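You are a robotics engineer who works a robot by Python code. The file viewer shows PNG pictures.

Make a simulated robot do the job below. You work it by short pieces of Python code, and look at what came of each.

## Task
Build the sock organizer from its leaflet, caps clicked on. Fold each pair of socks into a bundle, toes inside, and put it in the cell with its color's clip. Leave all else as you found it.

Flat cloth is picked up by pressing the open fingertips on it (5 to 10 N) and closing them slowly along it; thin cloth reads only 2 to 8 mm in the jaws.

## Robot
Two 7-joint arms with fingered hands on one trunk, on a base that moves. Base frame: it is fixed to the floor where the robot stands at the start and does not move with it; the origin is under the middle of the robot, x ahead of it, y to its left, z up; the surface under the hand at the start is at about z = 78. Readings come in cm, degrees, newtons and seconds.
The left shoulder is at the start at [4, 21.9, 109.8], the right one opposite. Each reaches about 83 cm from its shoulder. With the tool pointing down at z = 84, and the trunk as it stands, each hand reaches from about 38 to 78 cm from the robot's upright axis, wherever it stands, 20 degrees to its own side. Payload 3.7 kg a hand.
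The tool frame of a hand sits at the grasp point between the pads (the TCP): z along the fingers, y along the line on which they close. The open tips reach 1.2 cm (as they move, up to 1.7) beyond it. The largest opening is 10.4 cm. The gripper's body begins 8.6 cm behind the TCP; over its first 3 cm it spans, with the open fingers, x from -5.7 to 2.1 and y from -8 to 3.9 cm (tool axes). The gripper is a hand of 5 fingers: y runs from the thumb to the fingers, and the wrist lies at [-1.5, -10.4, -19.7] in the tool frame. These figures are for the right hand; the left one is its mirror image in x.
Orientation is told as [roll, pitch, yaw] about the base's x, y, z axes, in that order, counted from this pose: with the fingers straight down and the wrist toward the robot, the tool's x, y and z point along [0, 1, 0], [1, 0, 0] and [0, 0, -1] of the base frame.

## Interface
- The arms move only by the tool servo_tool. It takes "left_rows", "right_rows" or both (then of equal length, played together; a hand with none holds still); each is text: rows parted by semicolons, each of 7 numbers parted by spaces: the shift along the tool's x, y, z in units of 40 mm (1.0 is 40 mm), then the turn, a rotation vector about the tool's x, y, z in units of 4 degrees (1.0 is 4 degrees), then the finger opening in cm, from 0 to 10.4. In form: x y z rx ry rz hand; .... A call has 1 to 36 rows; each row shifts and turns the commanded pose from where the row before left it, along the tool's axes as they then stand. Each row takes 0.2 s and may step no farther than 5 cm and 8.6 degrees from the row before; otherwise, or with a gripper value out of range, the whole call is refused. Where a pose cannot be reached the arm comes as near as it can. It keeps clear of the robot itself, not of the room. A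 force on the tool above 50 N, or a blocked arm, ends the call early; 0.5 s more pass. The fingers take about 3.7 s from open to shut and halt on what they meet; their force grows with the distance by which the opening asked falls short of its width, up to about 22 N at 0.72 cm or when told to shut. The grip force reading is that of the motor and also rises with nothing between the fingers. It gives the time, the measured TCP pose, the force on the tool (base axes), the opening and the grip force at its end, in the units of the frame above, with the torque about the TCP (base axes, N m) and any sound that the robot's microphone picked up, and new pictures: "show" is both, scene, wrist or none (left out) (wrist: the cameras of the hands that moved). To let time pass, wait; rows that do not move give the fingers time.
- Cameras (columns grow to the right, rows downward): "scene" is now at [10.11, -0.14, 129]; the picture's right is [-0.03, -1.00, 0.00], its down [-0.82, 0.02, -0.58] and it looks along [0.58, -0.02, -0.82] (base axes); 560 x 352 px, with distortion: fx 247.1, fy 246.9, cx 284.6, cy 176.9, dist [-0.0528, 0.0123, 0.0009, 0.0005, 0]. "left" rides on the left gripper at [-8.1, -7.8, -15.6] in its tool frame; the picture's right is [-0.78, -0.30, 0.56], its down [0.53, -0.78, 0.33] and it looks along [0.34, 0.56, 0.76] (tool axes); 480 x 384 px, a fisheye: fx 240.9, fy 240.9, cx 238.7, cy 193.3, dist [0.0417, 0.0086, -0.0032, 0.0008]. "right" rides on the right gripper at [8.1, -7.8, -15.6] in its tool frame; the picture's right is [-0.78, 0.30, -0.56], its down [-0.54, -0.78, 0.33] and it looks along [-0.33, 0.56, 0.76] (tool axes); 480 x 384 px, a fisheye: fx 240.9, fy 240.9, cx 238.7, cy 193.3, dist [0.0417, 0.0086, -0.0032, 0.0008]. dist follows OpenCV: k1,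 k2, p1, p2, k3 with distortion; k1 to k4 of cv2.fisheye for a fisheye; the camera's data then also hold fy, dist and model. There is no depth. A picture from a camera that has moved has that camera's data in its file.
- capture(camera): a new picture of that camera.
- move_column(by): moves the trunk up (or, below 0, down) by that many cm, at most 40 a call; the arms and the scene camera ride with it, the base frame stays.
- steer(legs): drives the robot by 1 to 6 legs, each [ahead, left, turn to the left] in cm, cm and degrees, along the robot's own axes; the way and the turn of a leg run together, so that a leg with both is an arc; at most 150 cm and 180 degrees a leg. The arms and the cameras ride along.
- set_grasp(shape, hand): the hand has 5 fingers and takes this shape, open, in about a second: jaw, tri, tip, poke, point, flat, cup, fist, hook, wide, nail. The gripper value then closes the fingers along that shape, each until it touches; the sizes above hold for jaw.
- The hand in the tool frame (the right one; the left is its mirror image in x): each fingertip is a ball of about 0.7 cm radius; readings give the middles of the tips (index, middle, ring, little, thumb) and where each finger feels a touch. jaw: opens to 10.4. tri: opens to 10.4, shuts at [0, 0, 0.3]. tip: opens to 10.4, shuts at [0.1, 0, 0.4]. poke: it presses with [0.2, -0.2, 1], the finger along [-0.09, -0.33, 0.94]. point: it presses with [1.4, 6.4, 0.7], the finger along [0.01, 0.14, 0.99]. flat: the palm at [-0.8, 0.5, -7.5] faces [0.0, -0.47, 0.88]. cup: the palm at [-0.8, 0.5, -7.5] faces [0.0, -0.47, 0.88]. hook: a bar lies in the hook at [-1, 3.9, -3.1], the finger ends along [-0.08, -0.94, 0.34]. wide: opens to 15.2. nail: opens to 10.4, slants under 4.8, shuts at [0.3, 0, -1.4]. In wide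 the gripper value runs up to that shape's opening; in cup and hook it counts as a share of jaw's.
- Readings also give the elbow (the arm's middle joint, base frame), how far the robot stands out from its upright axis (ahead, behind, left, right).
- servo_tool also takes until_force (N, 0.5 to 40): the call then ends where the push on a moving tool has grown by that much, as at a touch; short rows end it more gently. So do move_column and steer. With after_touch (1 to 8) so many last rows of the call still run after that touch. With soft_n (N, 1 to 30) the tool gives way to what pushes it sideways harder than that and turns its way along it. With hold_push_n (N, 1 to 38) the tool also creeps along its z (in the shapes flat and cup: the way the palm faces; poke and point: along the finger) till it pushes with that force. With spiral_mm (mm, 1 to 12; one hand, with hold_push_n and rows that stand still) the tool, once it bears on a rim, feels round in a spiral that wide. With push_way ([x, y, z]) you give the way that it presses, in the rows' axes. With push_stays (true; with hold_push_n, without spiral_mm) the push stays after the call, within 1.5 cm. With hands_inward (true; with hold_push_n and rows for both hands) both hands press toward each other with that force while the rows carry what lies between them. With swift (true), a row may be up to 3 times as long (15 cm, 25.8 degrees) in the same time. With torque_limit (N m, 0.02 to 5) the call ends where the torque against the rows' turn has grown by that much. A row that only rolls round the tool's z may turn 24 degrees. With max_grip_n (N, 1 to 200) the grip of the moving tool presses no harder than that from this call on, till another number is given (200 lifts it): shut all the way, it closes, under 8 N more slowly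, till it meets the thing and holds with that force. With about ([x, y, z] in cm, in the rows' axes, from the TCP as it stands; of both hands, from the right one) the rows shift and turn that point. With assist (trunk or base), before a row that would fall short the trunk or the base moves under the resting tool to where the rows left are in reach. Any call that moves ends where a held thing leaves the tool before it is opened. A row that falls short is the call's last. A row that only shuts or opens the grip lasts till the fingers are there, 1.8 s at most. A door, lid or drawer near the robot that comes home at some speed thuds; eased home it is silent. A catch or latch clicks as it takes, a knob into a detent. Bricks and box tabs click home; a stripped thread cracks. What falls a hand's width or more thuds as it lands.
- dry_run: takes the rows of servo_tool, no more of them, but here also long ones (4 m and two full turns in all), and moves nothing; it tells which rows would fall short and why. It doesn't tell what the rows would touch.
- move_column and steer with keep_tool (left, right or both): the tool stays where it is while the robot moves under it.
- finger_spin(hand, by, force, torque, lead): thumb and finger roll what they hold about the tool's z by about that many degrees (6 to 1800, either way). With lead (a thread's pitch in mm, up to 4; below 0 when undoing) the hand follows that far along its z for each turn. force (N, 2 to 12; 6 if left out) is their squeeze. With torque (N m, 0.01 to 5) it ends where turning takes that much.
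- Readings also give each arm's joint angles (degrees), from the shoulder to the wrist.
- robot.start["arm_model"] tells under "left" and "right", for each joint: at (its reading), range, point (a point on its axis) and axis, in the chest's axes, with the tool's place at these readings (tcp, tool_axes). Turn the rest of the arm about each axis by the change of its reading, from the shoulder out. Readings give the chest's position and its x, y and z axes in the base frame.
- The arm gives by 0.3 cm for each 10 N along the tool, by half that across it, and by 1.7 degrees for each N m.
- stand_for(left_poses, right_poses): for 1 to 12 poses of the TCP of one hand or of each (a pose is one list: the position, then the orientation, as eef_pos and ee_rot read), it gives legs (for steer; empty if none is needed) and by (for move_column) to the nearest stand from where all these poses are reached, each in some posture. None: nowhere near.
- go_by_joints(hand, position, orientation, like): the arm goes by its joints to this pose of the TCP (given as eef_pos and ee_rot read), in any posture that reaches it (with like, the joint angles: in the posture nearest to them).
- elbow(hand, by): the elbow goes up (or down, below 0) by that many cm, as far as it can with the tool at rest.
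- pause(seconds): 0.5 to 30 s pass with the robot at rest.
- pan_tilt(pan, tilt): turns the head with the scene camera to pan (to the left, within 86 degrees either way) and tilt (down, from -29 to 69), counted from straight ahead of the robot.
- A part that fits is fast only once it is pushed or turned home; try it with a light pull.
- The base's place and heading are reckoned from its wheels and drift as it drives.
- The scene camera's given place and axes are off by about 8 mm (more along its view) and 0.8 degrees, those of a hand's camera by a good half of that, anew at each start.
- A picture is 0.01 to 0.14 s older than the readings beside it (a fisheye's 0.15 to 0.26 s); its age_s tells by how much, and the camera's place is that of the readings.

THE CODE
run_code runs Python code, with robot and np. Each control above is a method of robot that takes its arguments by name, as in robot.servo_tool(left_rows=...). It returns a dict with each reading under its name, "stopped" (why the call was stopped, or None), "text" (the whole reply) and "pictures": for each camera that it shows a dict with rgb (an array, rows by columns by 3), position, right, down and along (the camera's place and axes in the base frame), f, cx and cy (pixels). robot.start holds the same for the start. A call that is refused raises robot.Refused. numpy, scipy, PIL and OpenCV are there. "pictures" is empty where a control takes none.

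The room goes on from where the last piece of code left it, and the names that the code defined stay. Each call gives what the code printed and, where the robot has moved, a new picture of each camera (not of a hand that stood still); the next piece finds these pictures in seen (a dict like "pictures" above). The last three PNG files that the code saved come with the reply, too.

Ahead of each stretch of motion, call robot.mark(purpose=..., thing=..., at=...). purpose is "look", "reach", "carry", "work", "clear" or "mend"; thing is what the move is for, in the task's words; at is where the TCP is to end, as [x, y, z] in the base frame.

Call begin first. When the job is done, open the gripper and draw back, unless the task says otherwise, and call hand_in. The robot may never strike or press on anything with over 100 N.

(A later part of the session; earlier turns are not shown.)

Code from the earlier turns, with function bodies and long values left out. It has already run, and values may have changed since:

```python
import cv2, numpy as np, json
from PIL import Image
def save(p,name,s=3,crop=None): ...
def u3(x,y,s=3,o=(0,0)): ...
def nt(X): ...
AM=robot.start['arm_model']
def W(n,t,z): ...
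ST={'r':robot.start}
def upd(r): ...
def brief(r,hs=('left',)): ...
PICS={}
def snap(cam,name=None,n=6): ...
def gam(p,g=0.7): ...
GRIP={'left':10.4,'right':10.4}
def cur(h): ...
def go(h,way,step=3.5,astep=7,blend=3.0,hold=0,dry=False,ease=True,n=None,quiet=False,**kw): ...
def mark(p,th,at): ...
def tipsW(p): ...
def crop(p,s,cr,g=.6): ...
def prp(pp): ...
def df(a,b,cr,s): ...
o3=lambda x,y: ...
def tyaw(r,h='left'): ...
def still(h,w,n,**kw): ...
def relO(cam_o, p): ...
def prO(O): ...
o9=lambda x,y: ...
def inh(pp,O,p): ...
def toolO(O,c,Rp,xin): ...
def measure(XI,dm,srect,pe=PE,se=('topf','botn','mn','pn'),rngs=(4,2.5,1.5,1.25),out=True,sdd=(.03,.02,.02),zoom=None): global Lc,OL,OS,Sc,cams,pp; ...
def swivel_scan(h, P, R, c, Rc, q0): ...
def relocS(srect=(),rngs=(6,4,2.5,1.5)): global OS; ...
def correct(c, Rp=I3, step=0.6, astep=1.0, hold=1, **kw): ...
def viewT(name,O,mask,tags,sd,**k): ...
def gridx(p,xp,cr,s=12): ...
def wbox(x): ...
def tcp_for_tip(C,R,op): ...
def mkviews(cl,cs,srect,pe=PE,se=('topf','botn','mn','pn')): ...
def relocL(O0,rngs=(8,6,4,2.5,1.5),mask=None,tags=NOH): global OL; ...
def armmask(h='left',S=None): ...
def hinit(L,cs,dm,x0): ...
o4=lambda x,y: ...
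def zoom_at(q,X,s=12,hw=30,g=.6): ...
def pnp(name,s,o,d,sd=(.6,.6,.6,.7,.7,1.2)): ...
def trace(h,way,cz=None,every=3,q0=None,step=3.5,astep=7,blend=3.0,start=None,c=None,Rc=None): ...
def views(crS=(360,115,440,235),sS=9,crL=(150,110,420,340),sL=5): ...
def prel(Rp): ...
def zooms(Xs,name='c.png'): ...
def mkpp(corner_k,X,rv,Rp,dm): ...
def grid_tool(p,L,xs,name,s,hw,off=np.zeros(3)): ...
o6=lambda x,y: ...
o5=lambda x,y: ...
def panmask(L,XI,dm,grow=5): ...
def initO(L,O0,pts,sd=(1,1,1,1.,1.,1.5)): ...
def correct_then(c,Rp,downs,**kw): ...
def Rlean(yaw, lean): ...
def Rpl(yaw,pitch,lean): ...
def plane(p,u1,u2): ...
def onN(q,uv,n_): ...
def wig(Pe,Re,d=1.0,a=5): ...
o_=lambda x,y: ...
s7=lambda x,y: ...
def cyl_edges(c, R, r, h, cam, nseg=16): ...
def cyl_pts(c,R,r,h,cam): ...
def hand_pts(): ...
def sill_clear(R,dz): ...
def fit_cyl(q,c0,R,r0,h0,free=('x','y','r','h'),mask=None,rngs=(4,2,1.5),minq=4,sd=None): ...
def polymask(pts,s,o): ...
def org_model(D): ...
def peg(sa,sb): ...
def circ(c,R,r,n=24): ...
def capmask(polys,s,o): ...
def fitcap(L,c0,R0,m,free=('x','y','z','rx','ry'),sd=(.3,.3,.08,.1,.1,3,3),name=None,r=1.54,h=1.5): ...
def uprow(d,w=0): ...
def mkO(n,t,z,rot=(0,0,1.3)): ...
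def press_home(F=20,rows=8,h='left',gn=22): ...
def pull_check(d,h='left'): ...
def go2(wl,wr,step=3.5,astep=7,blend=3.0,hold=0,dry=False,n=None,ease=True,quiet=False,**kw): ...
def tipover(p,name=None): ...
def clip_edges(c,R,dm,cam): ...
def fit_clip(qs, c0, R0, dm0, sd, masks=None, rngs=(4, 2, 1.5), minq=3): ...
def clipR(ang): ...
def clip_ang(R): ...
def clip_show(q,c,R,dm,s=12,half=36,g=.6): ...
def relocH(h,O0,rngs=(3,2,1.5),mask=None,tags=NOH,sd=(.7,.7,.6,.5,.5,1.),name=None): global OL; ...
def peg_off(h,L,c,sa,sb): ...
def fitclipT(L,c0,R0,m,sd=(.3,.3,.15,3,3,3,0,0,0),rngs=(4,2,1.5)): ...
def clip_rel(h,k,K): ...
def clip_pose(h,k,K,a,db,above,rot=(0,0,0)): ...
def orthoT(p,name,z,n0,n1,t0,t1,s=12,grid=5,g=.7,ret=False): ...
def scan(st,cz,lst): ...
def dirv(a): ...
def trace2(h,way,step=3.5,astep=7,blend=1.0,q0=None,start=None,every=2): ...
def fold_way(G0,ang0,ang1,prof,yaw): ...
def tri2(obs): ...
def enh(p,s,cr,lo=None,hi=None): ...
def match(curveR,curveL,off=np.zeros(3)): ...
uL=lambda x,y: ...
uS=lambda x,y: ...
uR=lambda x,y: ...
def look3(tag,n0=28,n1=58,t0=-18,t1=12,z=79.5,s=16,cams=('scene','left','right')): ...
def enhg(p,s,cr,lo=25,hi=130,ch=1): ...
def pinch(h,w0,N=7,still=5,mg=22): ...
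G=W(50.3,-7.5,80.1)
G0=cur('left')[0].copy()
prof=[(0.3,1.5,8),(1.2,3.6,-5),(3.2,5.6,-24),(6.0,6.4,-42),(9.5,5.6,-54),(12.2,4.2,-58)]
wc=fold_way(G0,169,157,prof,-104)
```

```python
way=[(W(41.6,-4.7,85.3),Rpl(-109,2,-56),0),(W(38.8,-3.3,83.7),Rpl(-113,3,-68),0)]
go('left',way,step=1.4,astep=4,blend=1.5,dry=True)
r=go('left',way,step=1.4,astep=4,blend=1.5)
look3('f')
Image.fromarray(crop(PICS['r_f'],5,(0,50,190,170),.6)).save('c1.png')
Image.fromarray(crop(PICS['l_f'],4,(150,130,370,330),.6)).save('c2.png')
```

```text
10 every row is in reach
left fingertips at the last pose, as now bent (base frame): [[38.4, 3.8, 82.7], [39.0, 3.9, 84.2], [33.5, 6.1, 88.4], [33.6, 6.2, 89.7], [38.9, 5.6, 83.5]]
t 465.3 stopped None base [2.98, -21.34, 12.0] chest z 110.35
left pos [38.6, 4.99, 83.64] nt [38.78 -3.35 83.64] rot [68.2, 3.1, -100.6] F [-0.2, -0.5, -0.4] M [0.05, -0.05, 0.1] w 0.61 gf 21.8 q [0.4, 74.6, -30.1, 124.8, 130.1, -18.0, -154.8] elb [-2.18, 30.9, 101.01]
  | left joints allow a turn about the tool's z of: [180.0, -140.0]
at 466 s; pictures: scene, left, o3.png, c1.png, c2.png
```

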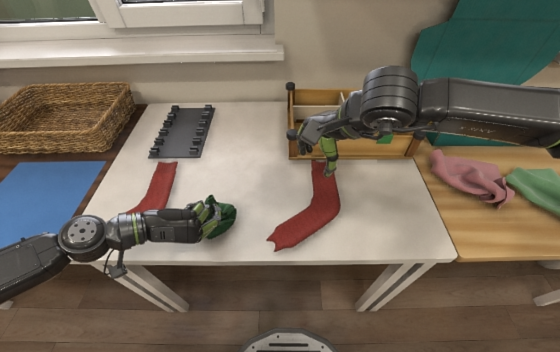

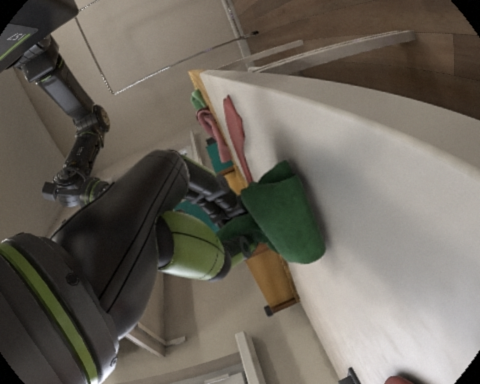

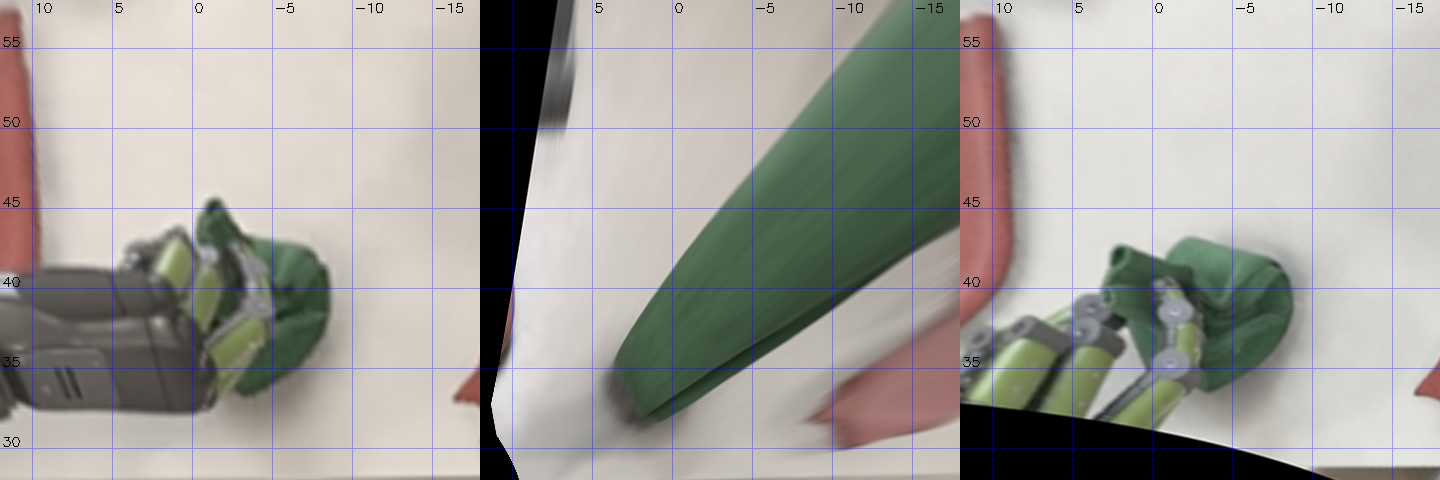

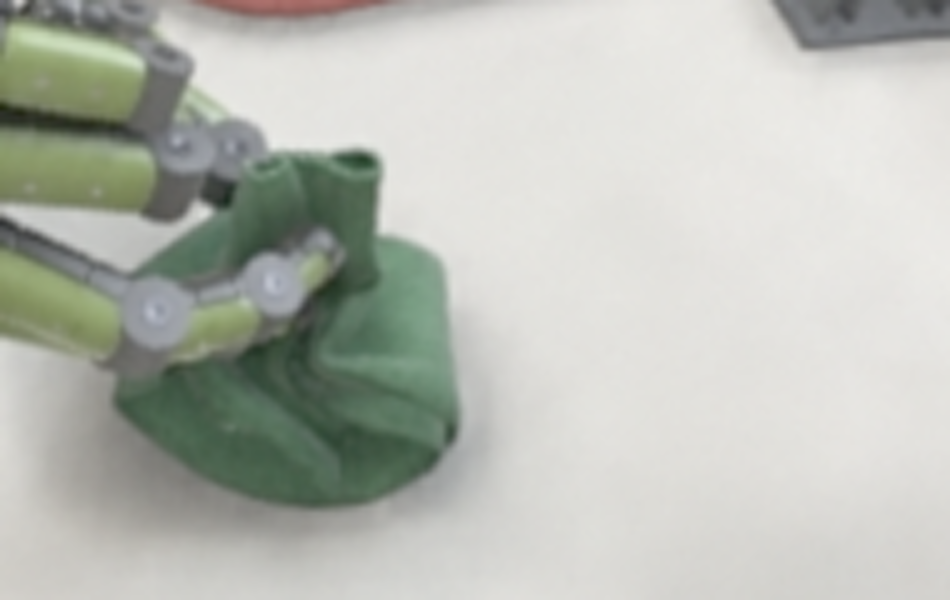

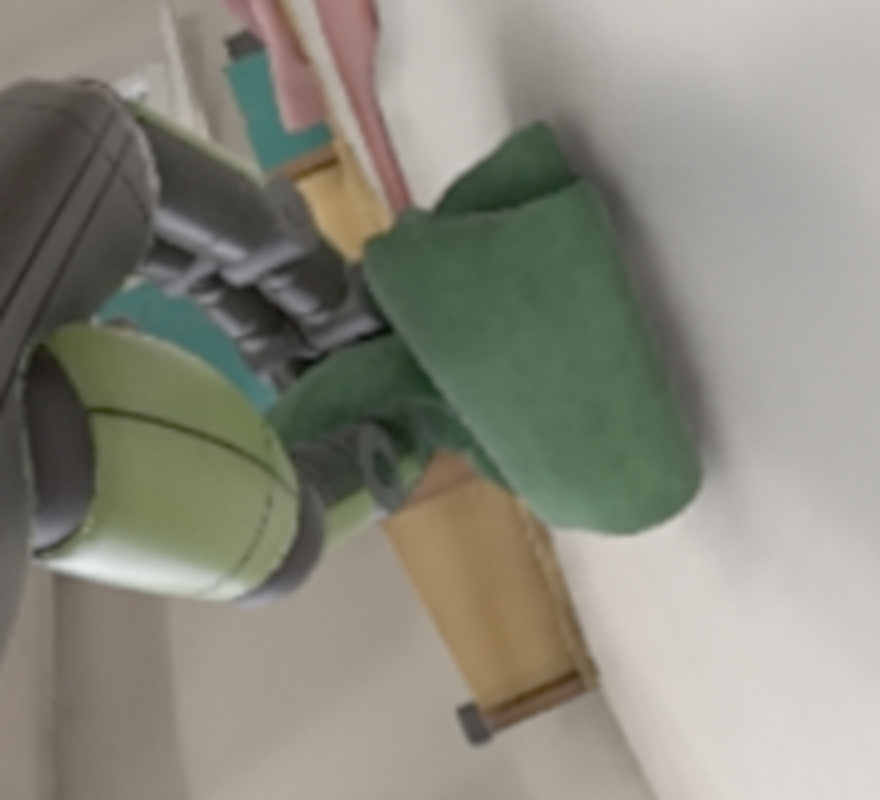

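```python
way=[(W(37.4,-4.9,83.5),Rpl(-110,3,-68),0)]
go('left',way,step=.8,astep=4,blend=1.5,dry=True)
r=go('left',way,step=.8,astep=4,blend=1.5)
look3('g',cams=('scene','right'),s=22)
Image.fromarray(crop(PICS['r_g'],7,(0,70,130,170),.6)).save('c1.png')
Image.fromarray(crop(snap('left','l_g'),4,(150,130,370,330),.6)).save('c2.png')
```

```text
5 every row is in reach
left fingertips at the last pose, as now bent (base frame): [[37.5, 2.0, 82.6], [38.0, 2.0, 84.1], [32.5, 4.1, 88.3], [32.6, 4.1, 89.6], [37.8, 3.7, 83.3]]
t 467.0 stopped None base [2.98, -21.34, 12.0] chest z 110.4
left pos [37.54, 3.19, 83.53] nt [37.36 -4.88 83.53] rot [68.1, 2.9, -97.8] F [-0.7, -0.1, 0.1] M [0.08, -0.02, 0.08] w 0.61 gf 22.0 q [2.6, 75.9, -36.8, 129.9, 119.3, -9.2, -144.5] elb [-2.01, 31.11, 101.6]
  | left joints allow a turn about the tool's z of: [0.0, -130.0]
at 467 s; pictures: scene, left, o3.png, c1.png, c2.png
```

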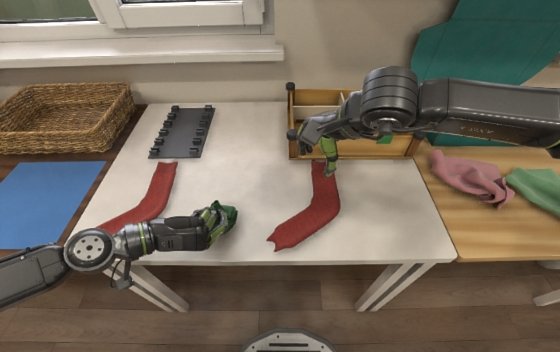

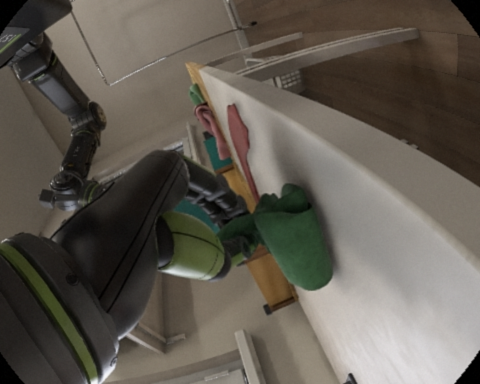

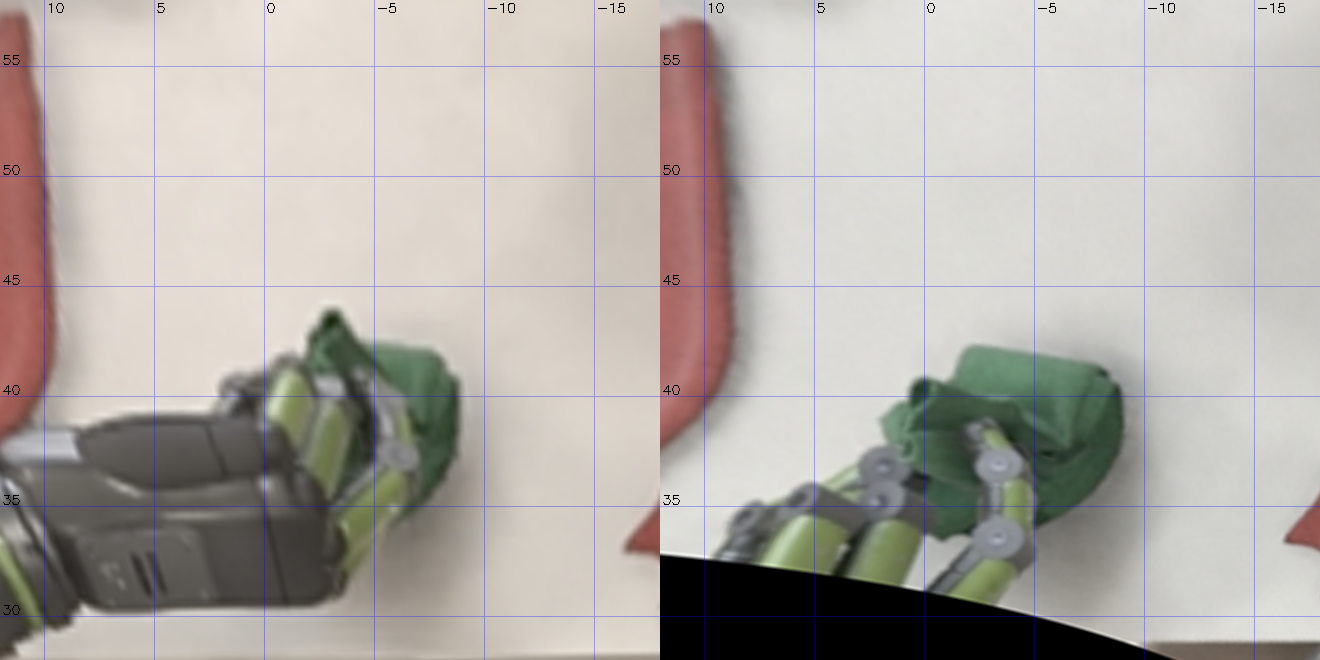

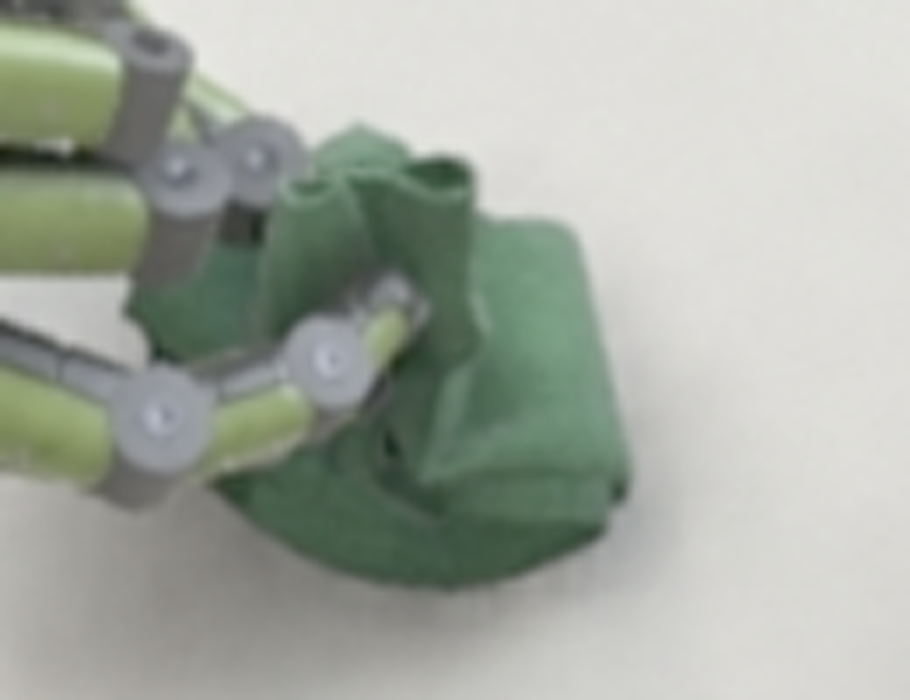

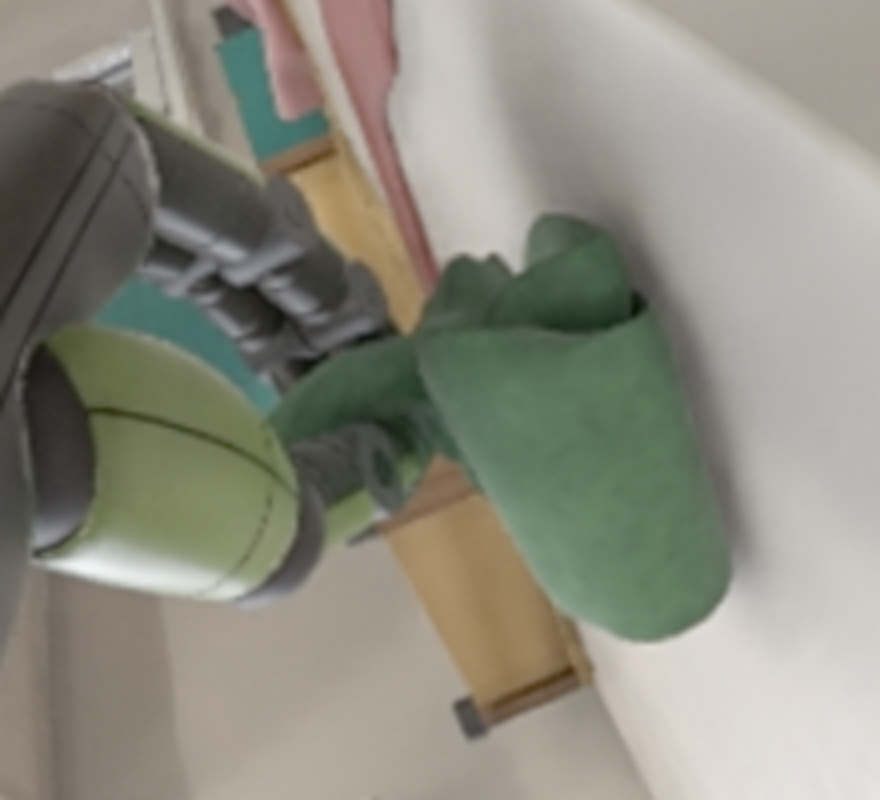

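```python
P,R=cur('left')[:2]
Pe=W(34.0,-3.2,88.5)
mark('clear','green socks: bundle',Pe)
way=[(P-R[:,2]*.5,R,1.6),(P-R[:,2]*1.6,R,3.0),(W(34.6,-4,85.0),Rpl(-112,3,-64),4.2),(Pe,Rpl(-114,3,-52),4.5)]
go('left',way,step=.7,astep=4,blend=.8,dry=True)
r=go('left',way,step=.7,astep=4,blend=.8)
look3('h',cams=('scene','right'),s=22)
Image.fromarray(crop(PICS['r_h'],7,(0,70,130,170),.6)).save('c1.png')
Image.fromarray(crop(snap('left','l_h'),4,(150,110,370,310),.6)).save('c2.png')
```

```text
12 every row is in reach
left fingertips at the last pose, as now bent (base frame): [[33.5, 3.0, 87.6], [34.4, 2.9, 88.9], [30.4, 5.0, 94.6], [30.8, 4.9, 95.7], [34.1, 4.6, 88.2]]
t 469.9 stopped None base [2.98, -21.34, 12.0] chest z 110.4
left pos [33.89, 4.11, 88.52] nt [33.99 -3.2  88.52] rot [51.6, 2.7, -101.7] F [-0.3, -0.2, 0.1] M [0.07, -0.02, 0.04] w 4.39 gf 0.0 q [9.0, 89.0, -28.4, 137.4, 111.1, -24.9, -109.7] elb [-2.31, 32.29, 109.31]
  | left joints allow a turn about the tool's z of: [80.0, -10.0]
at 470 s; pictures: scene, left, o3.png, c1.png, c2.png
```

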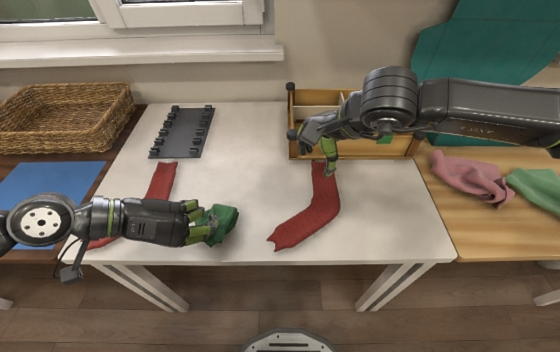

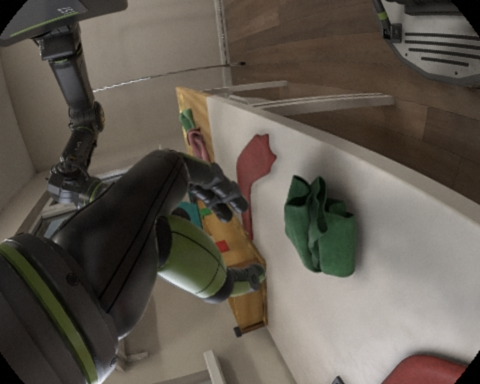

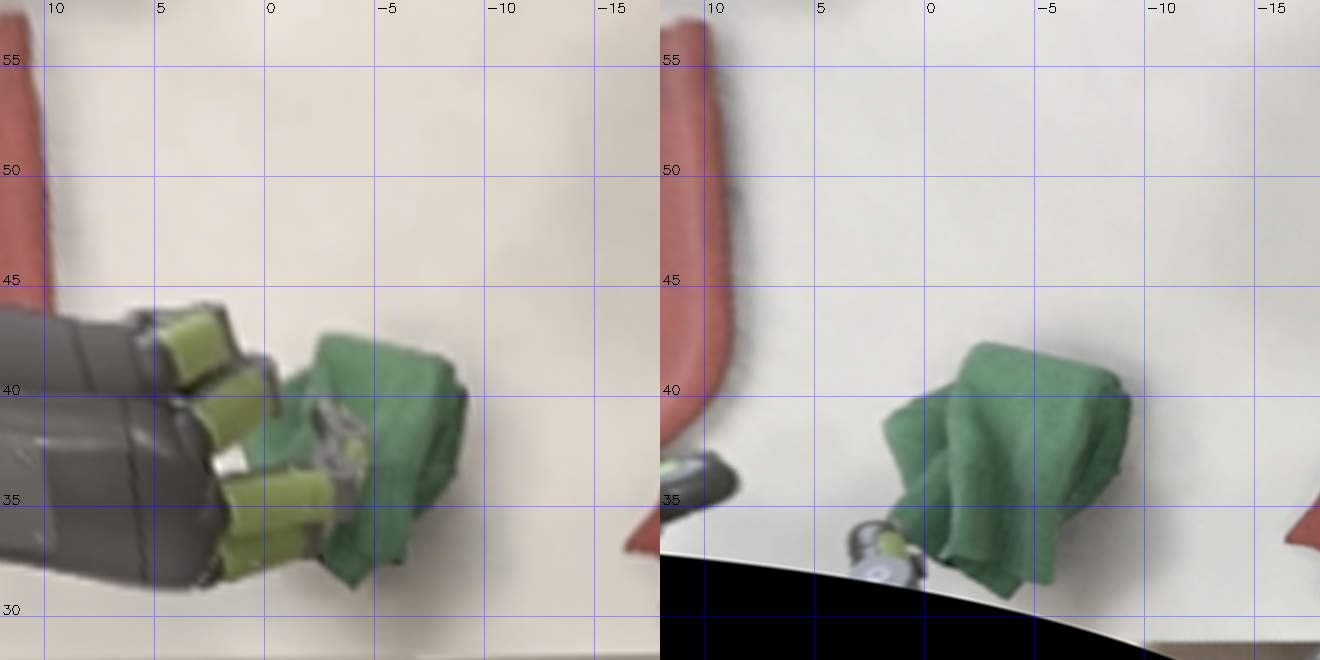

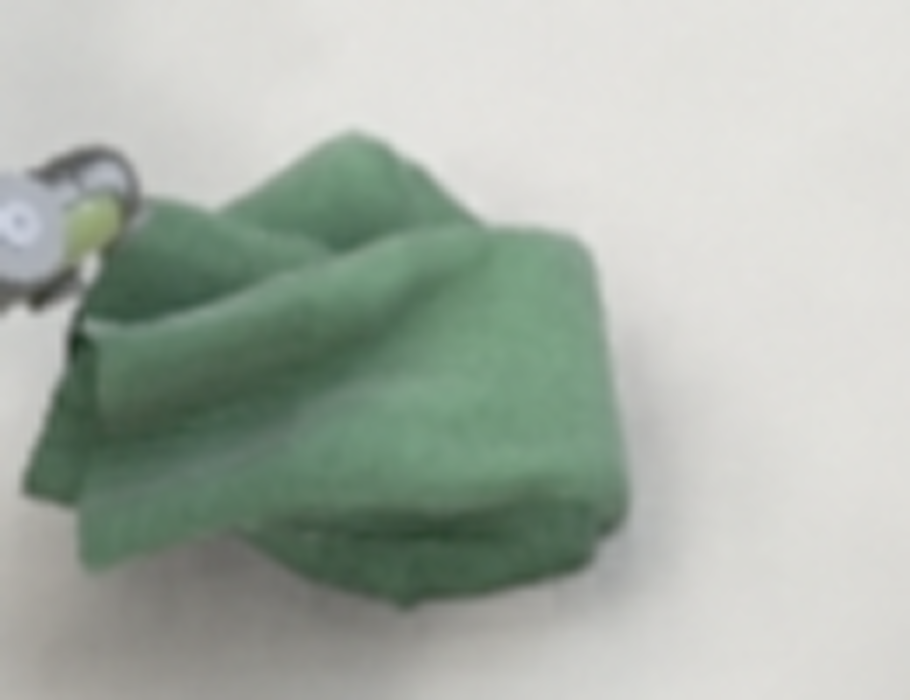

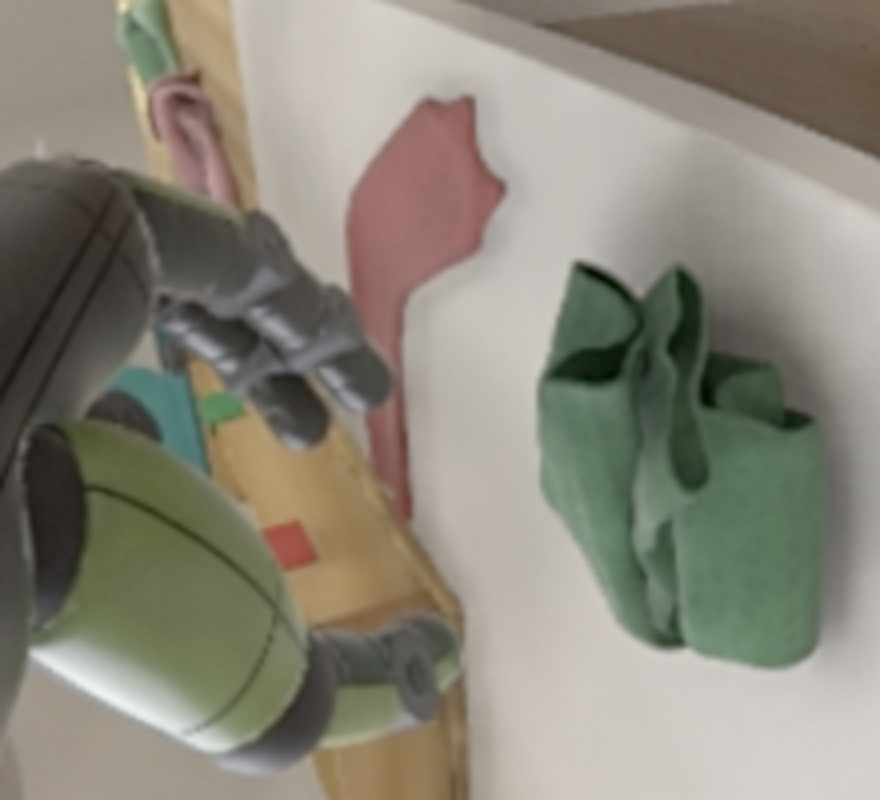

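```python
B=W(38.3,-4.7,79.3)
wr=[(W(41,-18,93),Rpl(42,0,0),9.0),(B+[0,0,9],Rpl(55,0,0),9.8)]
wl=[(W(37,6,93),Rpl(-108,0,-30),4.0),(W(42,18,95),Rpl(-95,0,0),3.6)]
trace2('left',wl,every=3)
CG=W(68,-47.8,80.5)
trace2('right',wr+[(B,Rpl(55,0,0),9.8),(B+[0,0,10],Rpl(52,0,0),3),(W(52,-28,96),Rpl(25,0,0),3),(CG+[0,0,15],Rpl(0,0,0),3),(CG,Rpl(0,0,0),3)],every=3)
print(ST['r']['right_joint angles'])
```

```text
0 [34. -2. 89.] [  10   90  -27  136  115  -28 -109] err 0.01 mg 8 elb [  5.  32. 110.] wr [ 25.  12. 103.] cam [22. 12. 93.]
3 [37.  6. 93.] [ 23  85 -20 119 121 -61 -95] err 0.07 mg 25 elb [  6.  32. 108.] wr [ 32.  18. 110.] cam [ 25.  18. 102.]
6 [40. 13. 94.] [ 46  70 -28  96 114 -93 -80] err 0.04 mg 22 elb [ 12.  30. 104.] wr [ 39.  24. 114.] cam [ 30.  23. 108.]
9 [42. 18. 95.] [  60   62  -34   76  108 -110  -77] err 0.01 mg 5 elb [ 17.  28. 104.] wr [ 44.  28. 115.] cam [ 35.  26. 111.]
0 [ 44. -26.  93.] [  95   37  -91  117 -115   67 -125] err 0.00 mg 27 elb [ 29. -61. 113.] wr [ 36. -32. 113.] cam [ 33. -23. 109.]
3 [ 41. -17.  92.] [  94   23  -91  113 -115   65 -127] err 0.01 mg 31 elb [ 32. -54. 112.] wr [ 34. -25. 112.] cam [ 29. -16. 108.]
6 [39. -7. 89.] [  90    7  -93  102 -118   61 -130] err 0.01 mg 30 elb [ 34. -45. 110.] wr [ 34. -16. 109.] cam [ 28.  -8. 105.]
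9 [38. -5. 80.] [  81    2 -100   95 -128   54 -130] err 0.01 mg 25 elb [ 34. -43. 105.] wr [ 34. -14. 100.] cam [27. -6. 96.]
12 [38. -5. 89.] [  89    3  -93   99 -119   61 -128] err 0.01 mg 26 elb [ 34. -43. 110.] wr [ 33. -14. 108.] cam [ 27.  -6. 104.]
15 [ 43. -13.  92.] [  92   15  -91  104 -116   64 -128] err 0.00 mg 38 elb [ 33. -50. 112.] wr [ 36. -21. 111.] cam [ 32. -12. 107.]
18 [ 48. -21.  94.] [  95   27  -89  103 -112   66 -131] err 0.00 mg 41 elb [ 31. -56. 113.] wr [ 40. -28. 114.] cam [ 37. -19. 110.]
21 [ 54. -30.  96.] [  96   35  -89   97 -109   66 -136] err 0.01 mg 36 elb [ 29. -60. 113.] wr [ 45. -35. 116.] cam [ 43. -26. 112.]
24 [ 60. -38.  96.] [  95   37  -89   83 -108   64 -142] err 0.01 mg 30 elb [ 28. -61. 113.] wr [ 50. -42. 115.] cam [ 51. -32. 111.]
27 [ 67. -46.  96.] [  94   34  -88   62 -106   62 -151] err 0.02 mg 21 elb [ 29. -60. 113.] wr [ 56. -48. 115.] cam [ 59. -38. 111.]
30 [ 68. -48.  87.] [  86   33  -90   56 -109   53 -151] err 0.01 mg 21 elb [ 30. -59. 109.] wr [ 58. -49. 107.] cam [ 60. -40. 103.]
33 [ 68. -48.  80.] [  80   31  -91   52 -111   46 -150] err 0.00 mg 22 elb [ 30. -58. 106.] wr [ 58. -49. 100.] cam [ 60. -40.  96.]
[94.9, 38.7, -90.9, 118.0, -115.2, 66.9, -125.0]
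at 470 s; pictures: none, as the robot has not moved
```

```python
mark('reach','green bundle',B+[0,0,9])
r=upd(robot.set_grasp(shape='jaw',hand='right')); GRIP['right']=10.4
wl=[(W(37,7,92),Rpl(-108,0,-34),4.0),(W(42,19,93),Rpl(-98,0,-18),3.6)]
wr=[(W(41.5,-19,92.5),Rpl(42,0,0),10.0),(B+[0,0,9],Rpl(55,0,0),10.0)]
go2(wl,wr,dry=True)
r=go2(wl,wr)
look3('i',n0=28,n1=50,t0=-16,t1=8,s=20,z=80.5)
save(gam(PICS['r_i'],.6),'c1.png',2)
print([nt(x) for x in tipsW(PICS['r_i'])])
```

```text
9 every row is in reach
left fingertips at the last pose, as now bent (base frame): [[36.5, 24.6, 92.4], [38.2, 24.6, 92.9], [37.6, 28.3, 99.0], [38.5, 28.4, 100.1], [36.9, 30.5, 92.8]]
right fingertips at the last pose, as now bent (base frame): [[40.2, 9.0, 88.0], [41.8, 8.5, 87.9], [43.1, 7.2, 88.2], [44.3, 6.1, 89.7], [36.2, -2.0, 88.1]]
t 474.0 stopped None base [2.98, -21.34, 12.0] chest z 110.31
left pos [36.98, 27.49, 93.03] nt [41.99 18.98 93.03] rot [18.1, 0.0, -85.6] F [-0.1, -0.4, -0.2] M [0.06, -0.02, 0.03] w 3.64 gf 0.1 q [39.9, 73.0, -22.3, 88.5, 113.5, -91.3, -92.0] elb [3.8, 31.99, 103.92]
right pos [38.46, 3.44, 88.36] nt [38.31 -4.83 88.36] rot [0.0, 0.0, 67.4] F [0.3, 0.2, 0.1] M [-0.05, 0.03, 0.03] w 9.61 gf 0.1 q [89.2, 3.9, -93.1, 99.5, -118.2, 59.8, -131.8] elb [42.69, -35.53, 109.81]
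  | left joints allow a turn about the tool's z of: [100.0, -110.0]
  | right joints allow a turn about the tool's z of: [90.0, -20.0]
[array([41.  , -0.01, 87.98]), array([42.5 , -0.73, 87.92]), array([43.94, -1.69, 88.32]), array([45.06, -2.62, 90.24]), array([34.94, -9.52, 88.17])]
at 474 s; pictures: scene, right, left, o3.png, c1.png
```

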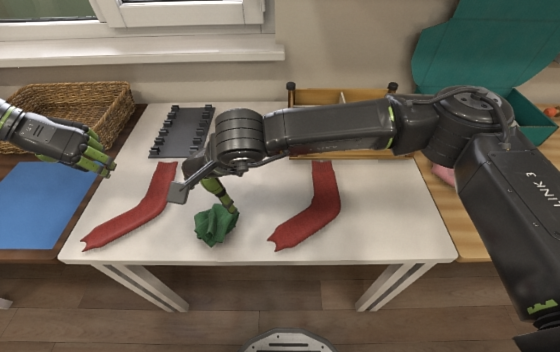

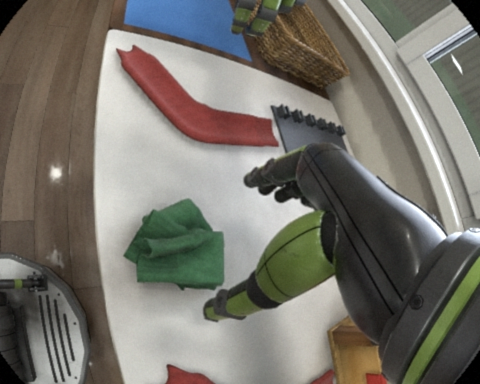

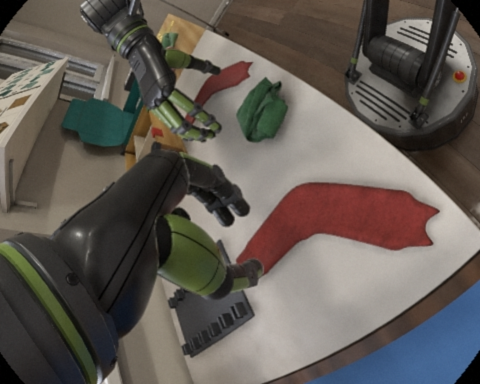

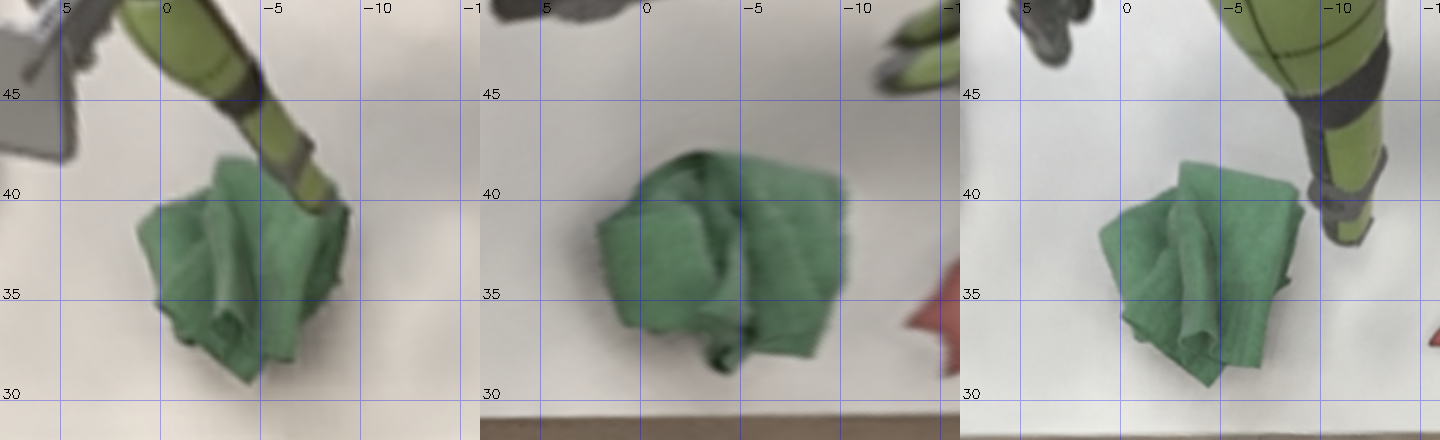

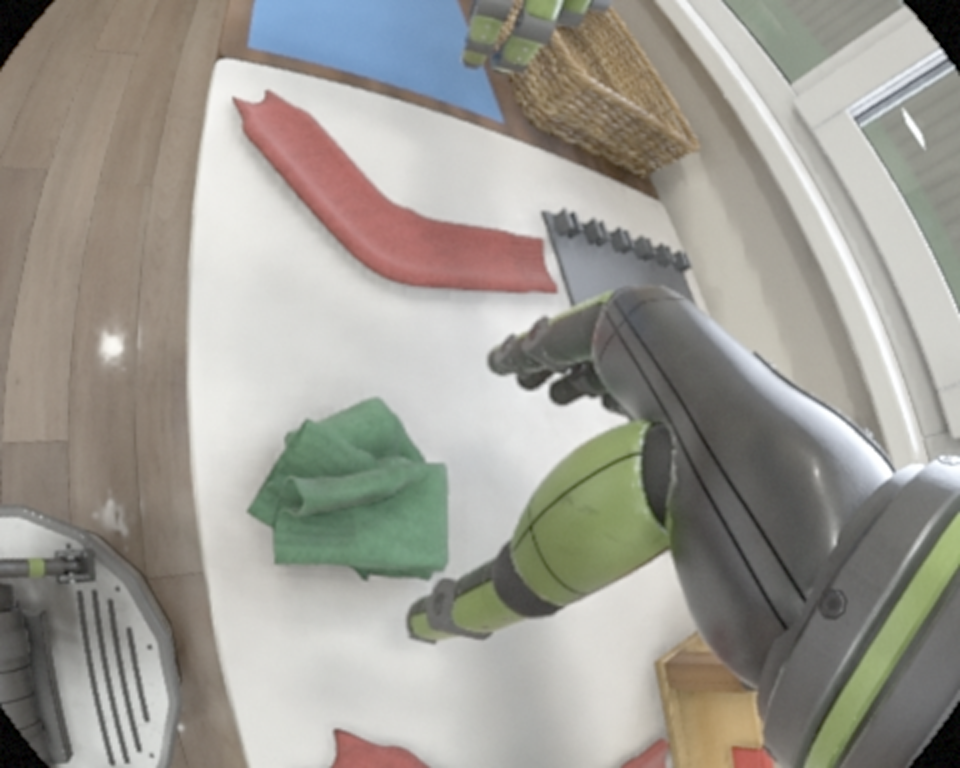

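```python
Image.fromarray(enhg(PICS['r_i'],8,(115,190,235,300),30,150)).save('c1.png')
Image.fromarray(enhg(PICS['r_h'],10,(0,80,105,165),25,120)).save('c2.png')
Image.fromarray(enhg(PICS['s_i'],16,(188,198,245,252),15,110)).save('c3.png')
print(nt(tri2([(PICS['r_i'],u3(366,579,2)),(PICS['r_h'],u3(406,606,7,(0,70)))])))
```

```text
[36.59 -8.61 79.02]
at 474 s; pictures: c1.png, c2.png, c3.png
```

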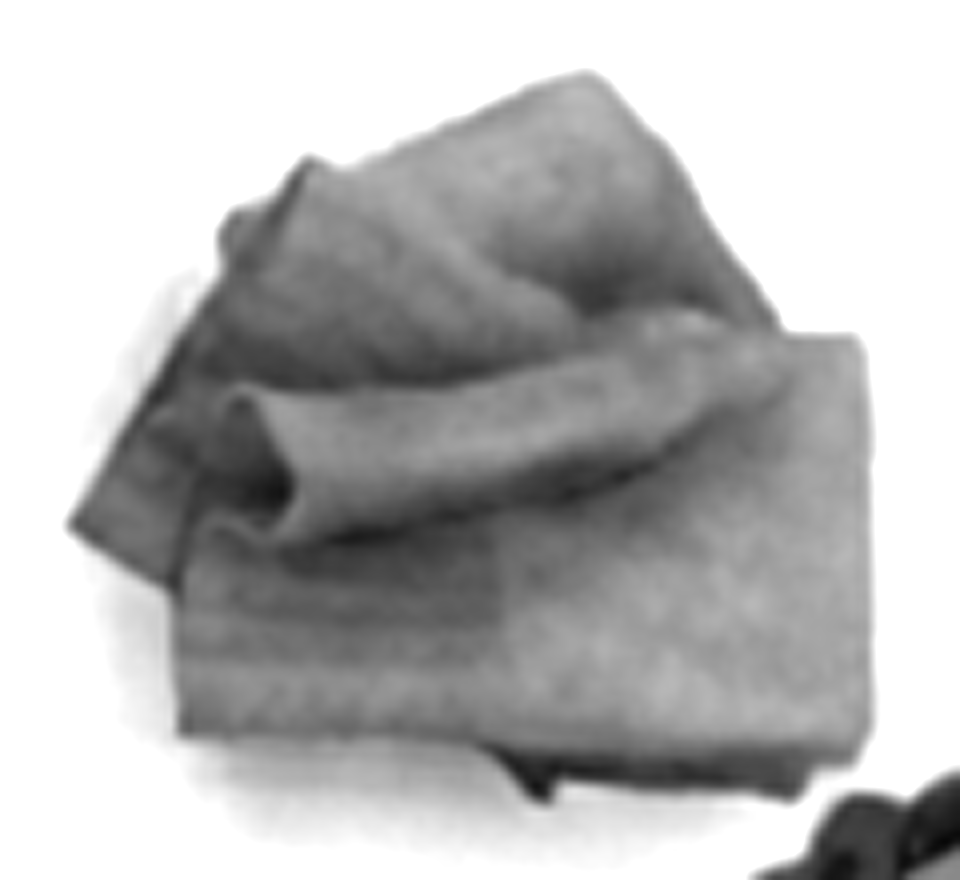

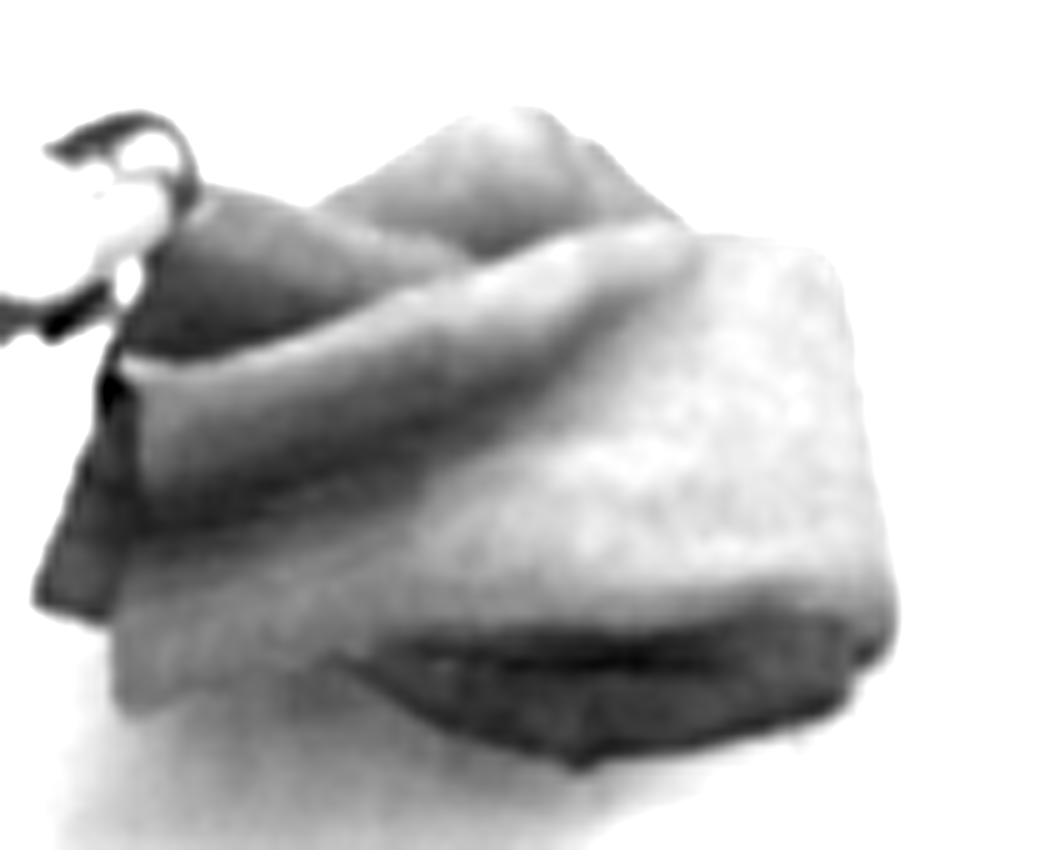

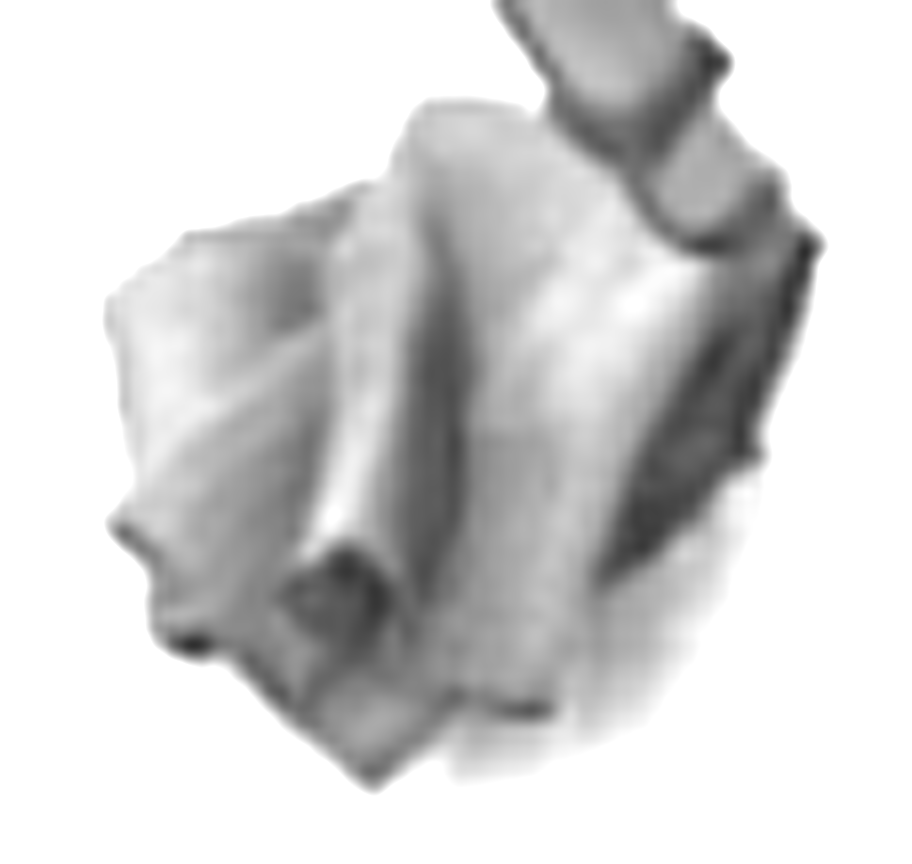

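```python
B=W(38.6,-5.0,79.5)
mark('reach','green bundle',B)
r=go('right',[(B+[0,0,4],Rpl(55,0,0),10.0),(B,Rpl(55,0,0),10.0)],step=2.2,blend=1)
ws=[10.0]*4+list(np.arange(9.4,3.3,-.6))+[3.2,3.2]
r=upd(robot.servo_tool(right_rows=';'.join('0 0 0 0 0 0 %.2f'%w for w in ws),hold_push_n=3,max_grip_n=10)); GRIP['right']=3.2; brief(r,('right',))
p=snap('right','r_j'); Image.fromarray(crop(p,4,(110,130,330,330),.6)).save('c1.png')
p=snap('left','l_j'); Image.fromarray(crop(p,8,(200,60,310,160),.6)).save('c2.png')
p=snap('scene','s_j'); Image.fromarray(crop(p,10,(175,180,265,260),.6)).save('c3.png')
```

```text
t 475.7 stopped None base [2.98, -21.34, 12.0] chest z 110.31
right pos [38.85, 3.31, 79.44] nt [38.66 -5.04 79.44] rot [-0.1, 0.0, 67.4] F [0.2, 0.4, 0.0] M [-0.07, 0.04, 0.03] w 9.61 gf 0.0 q [80.2, 3.4, -100.3, 95.4, -129.0, 53.1, -130.0] elb [42.11, -35.41, 104.61]
  | right joints allow a turn about the tool's z of: [90.0, -20.0]
t 482.0 stopped None base [2.98, -21.34, 12.0] chest z 110.32
right pos [38.8, 3.39, 78.89] nt [38.63 -4.95 78.89] rot [-0.1, -0.2, 67.5] F [0.7, 0.3, 3.5] M [-0.01, 0.04, 0.02] w 2.7 gf 1.8 q [79.6, 3.2, -100.7, 95.0, -129.8, 52.6, -129.7] elb [42.0, -35.29, 104.2]
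  | left_mean force: [-0.23, -0.32, -0.09]
  | right_mean force: [0.37, 0.66, 2.39]
  | right_touch: [[0.93, 1.89, 1.21], -, -, -, [0.45, -1.97, 1.06]]
  | right joints allow a turn about the tool's z of: [90.0, -20.0]
at 482 s; pictures: scene, right, c1.png, c2.png, c3.png
```

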